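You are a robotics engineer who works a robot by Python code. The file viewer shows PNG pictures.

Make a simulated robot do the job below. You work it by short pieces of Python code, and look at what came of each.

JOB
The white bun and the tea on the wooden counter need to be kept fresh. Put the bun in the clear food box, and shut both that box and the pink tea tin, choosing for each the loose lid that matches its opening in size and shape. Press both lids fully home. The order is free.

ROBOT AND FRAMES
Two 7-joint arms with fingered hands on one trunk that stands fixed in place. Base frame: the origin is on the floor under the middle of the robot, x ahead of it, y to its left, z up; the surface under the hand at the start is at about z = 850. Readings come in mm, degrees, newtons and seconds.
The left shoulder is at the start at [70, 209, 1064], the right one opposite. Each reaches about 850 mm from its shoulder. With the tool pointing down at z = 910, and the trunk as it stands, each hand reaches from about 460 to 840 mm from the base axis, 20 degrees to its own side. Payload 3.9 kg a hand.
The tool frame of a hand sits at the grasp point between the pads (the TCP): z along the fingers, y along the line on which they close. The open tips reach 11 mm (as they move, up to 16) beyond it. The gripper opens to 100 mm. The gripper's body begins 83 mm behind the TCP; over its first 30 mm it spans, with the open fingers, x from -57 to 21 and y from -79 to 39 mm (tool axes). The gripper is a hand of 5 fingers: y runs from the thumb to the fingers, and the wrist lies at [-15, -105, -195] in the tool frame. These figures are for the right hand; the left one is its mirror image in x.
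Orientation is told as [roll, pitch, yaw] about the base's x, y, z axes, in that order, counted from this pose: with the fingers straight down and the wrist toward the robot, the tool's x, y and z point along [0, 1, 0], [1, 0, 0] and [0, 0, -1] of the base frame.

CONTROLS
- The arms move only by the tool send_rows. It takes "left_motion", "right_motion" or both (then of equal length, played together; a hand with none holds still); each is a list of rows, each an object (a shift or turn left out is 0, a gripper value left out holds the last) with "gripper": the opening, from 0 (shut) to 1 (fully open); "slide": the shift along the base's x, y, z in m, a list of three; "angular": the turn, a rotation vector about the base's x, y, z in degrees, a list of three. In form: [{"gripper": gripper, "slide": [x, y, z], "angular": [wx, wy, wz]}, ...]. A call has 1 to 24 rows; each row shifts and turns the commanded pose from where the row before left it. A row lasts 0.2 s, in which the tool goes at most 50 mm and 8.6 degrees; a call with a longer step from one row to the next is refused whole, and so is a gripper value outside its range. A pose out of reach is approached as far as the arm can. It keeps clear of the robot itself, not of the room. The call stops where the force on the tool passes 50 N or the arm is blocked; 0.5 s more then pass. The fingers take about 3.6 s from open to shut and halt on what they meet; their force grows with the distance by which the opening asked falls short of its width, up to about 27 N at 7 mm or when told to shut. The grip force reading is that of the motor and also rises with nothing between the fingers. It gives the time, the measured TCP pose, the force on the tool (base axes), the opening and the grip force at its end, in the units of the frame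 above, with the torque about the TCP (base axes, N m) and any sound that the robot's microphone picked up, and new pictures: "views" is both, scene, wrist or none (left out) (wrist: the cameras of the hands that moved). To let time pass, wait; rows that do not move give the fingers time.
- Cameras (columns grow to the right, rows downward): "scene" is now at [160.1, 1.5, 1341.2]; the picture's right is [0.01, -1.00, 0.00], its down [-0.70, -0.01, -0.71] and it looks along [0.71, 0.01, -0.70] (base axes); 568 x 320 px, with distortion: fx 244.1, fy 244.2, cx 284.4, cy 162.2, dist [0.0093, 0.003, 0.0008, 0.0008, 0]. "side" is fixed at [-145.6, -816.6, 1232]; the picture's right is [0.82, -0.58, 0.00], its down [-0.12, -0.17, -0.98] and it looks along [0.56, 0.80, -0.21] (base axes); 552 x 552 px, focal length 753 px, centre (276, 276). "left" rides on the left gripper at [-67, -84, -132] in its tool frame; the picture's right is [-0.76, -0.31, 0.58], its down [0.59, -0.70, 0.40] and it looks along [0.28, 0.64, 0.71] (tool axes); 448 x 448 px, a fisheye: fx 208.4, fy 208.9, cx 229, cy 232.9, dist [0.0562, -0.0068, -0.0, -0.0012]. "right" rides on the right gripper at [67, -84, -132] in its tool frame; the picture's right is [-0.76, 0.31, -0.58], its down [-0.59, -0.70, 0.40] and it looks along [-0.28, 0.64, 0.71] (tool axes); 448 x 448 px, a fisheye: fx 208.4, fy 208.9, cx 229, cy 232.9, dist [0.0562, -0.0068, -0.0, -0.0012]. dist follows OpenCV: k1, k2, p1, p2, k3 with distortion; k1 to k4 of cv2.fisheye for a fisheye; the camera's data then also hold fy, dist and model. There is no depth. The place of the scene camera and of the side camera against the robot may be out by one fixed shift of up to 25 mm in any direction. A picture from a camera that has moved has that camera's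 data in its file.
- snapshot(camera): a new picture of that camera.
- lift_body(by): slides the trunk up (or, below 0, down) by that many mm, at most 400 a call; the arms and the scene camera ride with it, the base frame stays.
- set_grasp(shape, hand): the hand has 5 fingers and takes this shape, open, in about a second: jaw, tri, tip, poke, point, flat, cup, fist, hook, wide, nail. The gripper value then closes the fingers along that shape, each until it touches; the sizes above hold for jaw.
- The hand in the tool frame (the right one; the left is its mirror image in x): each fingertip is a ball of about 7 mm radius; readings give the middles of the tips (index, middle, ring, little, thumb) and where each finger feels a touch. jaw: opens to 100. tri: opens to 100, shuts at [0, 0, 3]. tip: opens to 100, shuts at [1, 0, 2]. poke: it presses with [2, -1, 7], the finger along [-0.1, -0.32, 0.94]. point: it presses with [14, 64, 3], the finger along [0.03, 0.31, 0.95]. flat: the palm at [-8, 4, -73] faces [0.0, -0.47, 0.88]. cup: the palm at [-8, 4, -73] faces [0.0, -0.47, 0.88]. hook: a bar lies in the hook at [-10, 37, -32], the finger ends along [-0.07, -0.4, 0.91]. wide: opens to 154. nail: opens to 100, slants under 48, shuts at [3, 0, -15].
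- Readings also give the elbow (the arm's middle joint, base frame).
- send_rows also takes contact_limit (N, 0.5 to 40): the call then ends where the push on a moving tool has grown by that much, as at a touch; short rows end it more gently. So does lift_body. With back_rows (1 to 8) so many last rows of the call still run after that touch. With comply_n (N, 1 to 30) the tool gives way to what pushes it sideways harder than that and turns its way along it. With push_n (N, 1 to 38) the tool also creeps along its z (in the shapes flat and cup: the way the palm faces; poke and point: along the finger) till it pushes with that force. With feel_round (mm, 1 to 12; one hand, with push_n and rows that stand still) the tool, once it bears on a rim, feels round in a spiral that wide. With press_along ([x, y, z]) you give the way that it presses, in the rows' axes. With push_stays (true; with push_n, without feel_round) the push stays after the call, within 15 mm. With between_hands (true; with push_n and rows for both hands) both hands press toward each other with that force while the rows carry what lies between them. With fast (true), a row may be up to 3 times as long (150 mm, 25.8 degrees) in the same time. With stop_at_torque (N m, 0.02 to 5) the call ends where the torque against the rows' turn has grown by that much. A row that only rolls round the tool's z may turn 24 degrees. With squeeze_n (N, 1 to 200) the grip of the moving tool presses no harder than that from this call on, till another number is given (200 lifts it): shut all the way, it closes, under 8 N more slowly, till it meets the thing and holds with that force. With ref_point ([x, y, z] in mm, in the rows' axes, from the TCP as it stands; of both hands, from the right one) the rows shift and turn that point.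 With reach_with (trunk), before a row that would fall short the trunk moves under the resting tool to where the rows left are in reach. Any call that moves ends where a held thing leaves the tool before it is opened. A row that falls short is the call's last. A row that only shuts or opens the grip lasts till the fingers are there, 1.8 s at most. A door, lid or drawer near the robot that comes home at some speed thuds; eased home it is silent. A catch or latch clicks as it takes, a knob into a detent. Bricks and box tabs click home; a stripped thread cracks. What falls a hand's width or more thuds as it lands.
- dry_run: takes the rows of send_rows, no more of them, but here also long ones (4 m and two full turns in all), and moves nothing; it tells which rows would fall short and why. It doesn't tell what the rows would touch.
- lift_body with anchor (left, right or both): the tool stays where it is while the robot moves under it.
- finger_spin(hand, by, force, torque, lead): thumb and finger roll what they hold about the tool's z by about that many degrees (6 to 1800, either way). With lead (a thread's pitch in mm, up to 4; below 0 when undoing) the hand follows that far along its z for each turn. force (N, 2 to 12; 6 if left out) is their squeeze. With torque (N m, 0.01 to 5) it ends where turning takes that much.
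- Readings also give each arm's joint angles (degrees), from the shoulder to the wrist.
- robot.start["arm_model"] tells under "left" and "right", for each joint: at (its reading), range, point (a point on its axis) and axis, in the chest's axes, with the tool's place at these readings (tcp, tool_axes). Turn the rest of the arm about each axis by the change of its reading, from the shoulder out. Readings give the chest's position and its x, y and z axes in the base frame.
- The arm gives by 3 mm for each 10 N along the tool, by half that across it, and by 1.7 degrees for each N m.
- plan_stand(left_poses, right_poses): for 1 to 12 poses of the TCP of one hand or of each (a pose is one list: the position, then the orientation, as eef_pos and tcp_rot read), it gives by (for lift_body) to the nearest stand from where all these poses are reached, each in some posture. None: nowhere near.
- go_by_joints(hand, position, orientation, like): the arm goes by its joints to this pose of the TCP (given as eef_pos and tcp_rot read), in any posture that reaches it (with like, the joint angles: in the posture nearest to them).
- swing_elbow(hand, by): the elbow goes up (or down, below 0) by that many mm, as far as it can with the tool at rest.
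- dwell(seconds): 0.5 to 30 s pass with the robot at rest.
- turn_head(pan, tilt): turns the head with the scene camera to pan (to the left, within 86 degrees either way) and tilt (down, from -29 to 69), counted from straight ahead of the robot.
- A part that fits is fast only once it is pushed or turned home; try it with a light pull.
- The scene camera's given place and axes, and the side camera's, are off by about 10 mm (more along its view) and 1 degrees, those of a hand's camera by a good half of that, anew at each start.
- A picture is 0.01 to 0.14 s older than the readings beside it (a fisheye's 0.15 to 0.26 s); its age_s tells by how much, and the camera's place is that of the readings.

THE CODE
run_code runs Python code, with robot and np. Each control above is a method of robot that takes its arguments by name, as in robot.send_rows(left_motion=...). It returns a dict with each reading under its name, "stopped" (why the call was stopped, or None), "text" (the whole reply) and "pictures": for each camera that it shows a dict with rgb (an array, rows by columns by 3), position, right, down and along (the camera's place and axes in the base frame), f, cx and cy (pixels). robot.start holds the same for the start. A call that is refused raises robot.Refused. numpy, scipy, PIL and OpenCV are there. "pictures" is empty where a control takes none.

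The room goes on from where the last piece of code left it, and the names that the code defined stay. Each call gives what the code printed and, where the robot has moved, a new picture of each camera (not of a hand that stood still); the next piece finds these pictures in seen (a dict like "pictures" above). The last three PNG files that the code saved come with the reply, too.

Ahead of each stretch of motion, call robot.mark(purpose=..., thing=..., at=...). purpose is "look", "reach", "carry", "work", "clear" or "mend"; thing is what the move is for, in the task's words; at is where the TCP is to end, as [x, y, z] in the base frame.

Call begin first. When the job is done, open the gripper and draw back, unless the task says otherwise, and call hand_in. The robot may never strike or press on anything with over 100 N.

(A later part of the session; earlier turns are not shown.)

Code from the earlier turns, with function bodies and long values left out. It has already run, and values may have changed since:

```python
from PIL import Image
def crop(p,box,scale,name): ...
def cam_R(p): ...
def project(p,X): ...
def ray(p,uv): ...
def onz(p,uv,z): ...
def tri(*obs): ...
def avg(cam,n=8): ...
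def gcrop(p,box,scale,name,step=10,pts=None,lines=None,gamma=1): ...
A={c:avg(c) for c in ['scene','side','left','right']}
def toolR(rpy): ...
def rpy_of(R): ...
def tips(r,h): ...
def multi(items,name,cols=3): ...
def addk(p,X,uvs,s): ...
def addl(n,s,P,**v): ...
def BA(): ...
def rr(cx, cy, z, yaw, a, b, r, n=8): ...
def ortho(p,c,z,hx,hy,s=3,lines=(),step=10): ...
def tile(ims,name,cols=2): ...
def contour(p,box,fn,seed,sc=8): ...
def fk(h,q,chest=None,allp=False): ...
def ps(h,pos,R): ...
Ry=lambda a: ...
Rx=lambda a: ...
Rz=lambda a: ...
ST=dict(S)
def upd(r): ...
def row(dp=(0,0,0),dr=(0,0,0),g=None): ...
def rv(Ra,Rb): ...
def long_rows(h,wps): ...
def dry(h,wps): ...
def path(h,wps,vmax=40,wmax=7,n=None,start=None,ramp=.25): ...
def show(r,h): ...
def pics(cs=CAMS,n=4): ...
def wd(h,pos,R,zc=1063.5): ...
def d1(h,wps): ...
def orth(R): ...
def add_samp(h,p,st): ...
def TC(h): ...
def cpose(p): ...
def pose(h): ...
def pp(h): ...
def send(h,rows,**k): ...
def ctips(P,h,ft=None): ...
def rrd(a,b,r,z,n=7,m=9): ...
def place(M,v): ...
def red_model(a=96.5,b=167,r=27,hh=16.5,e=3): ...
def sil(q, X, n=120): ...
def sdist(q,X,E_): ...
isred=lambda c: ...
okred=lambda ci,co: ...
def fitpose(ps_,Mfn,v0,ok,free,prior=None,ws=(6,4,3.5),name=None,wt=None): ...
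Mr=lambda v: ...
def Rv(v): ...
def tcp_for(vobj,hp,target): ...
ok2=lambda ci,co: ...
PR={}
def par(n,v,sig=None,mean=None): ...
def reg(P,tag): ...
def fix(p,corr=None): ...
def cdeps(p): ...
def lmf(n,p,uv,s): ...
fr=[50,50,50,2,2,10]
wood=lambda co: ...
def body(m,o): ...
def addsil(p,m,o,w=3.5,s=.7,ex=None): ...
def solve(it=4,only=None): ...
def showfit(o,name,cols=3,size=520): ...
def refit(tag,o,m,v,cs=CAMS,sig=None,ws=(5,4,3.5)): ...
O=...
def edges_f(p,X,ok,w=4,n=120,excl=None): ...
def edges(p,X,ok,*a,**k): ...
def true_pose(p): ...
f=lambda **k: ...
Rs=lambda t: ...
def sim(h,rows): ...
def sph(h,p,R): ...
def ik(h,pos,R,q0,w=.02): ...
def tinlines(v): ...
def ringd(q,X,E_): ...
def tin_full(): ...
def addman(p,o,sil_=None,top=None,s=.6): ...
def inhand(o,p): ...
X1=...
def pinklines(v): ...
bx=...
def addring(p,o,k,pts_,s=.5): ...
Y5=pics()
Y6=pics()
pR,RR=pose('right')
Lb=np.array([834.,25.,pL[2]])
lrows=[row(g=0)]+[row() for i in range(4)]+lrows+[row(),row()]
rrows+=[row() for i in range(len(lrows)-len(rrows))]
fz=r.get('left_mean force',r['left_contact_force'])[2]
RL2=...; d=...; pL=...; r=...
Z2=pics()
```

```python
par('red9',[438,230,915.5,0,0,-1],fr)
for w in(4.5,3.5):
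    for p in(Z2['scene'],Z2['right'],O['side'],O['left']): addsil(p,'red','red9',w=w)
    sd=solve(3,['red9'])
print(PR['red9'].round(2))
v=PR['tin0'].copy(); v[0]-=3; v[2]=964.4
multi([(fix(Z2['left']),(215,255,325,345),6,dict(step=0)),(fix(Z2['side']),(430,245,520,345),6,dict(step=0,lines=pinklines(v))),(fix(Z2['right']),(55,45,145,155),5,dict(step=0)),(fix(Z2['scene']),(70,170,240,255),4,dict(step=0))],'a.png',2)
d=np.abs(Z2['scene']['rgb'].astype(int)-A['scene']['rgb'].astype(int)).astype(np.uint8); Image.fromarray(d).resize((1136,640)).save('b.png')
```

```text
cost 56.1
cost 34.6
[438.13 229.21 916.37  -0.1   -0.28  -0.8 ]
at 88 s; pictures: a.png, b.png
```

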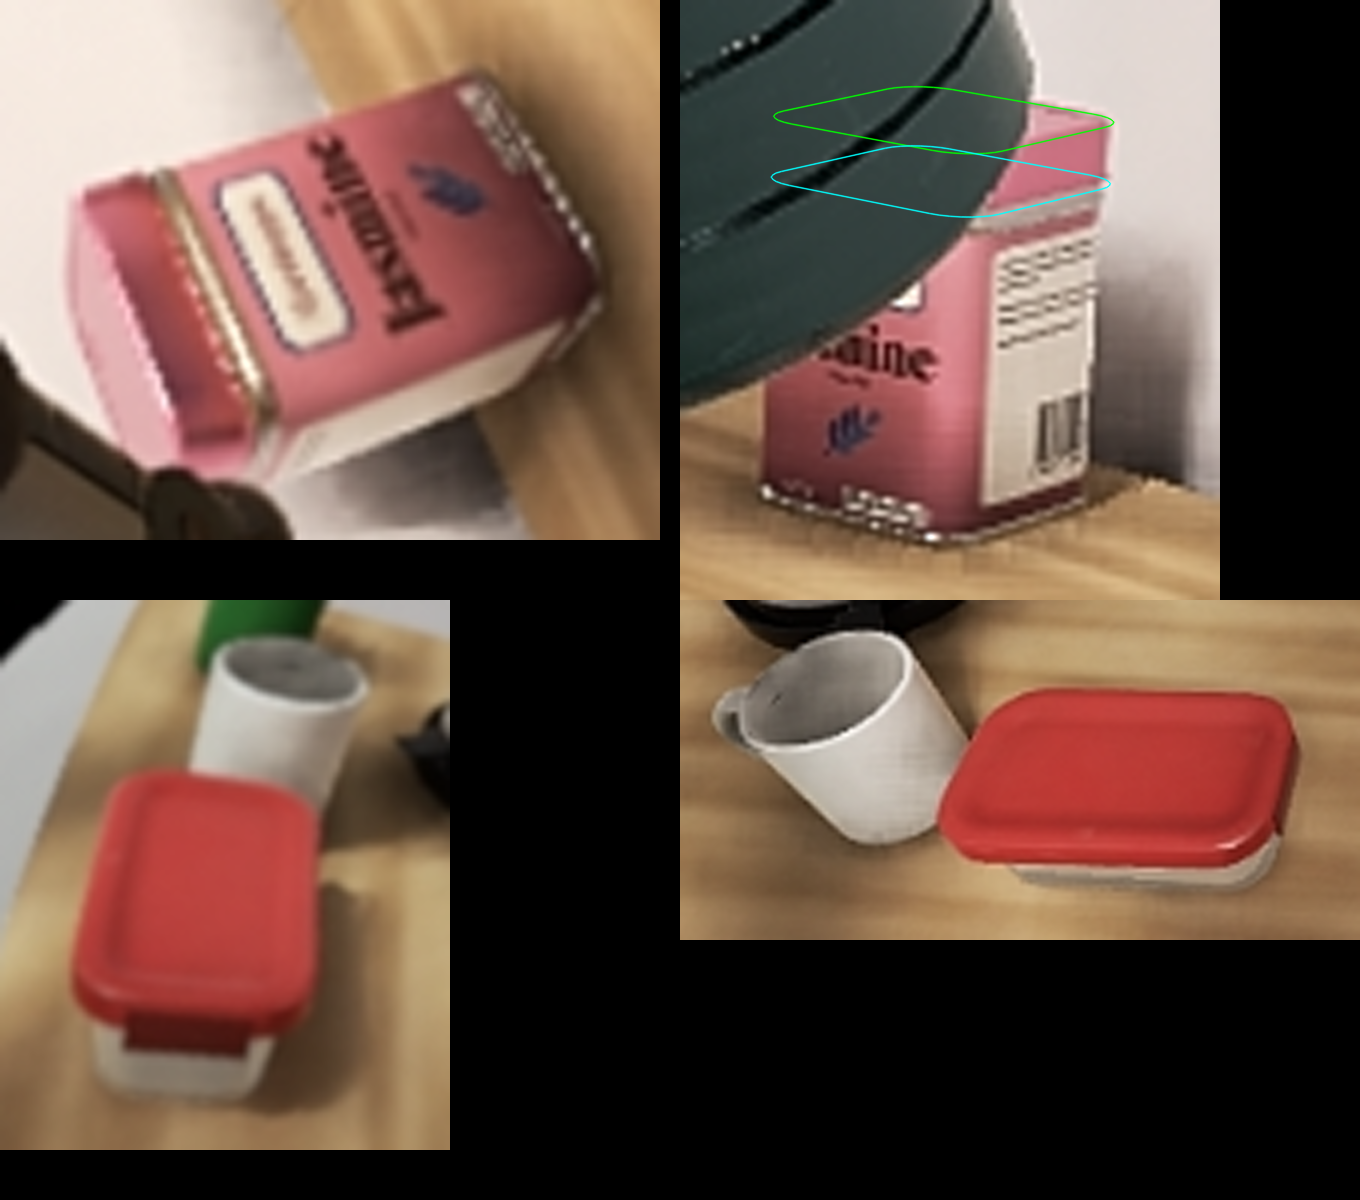

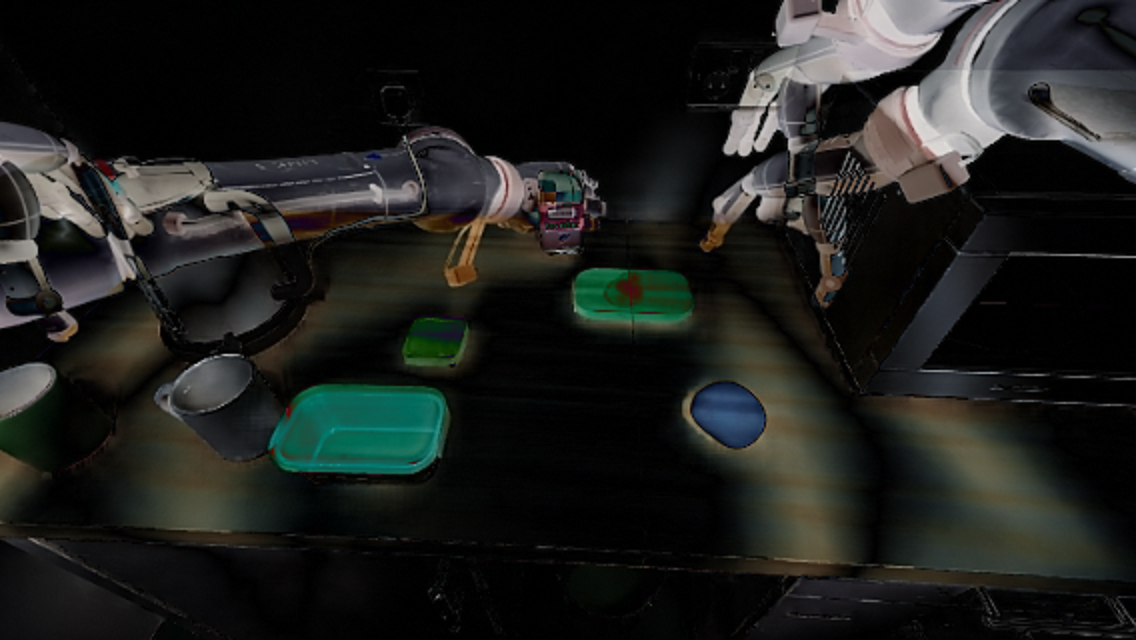

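Request:
hand_in()

```text
Handed in.
```

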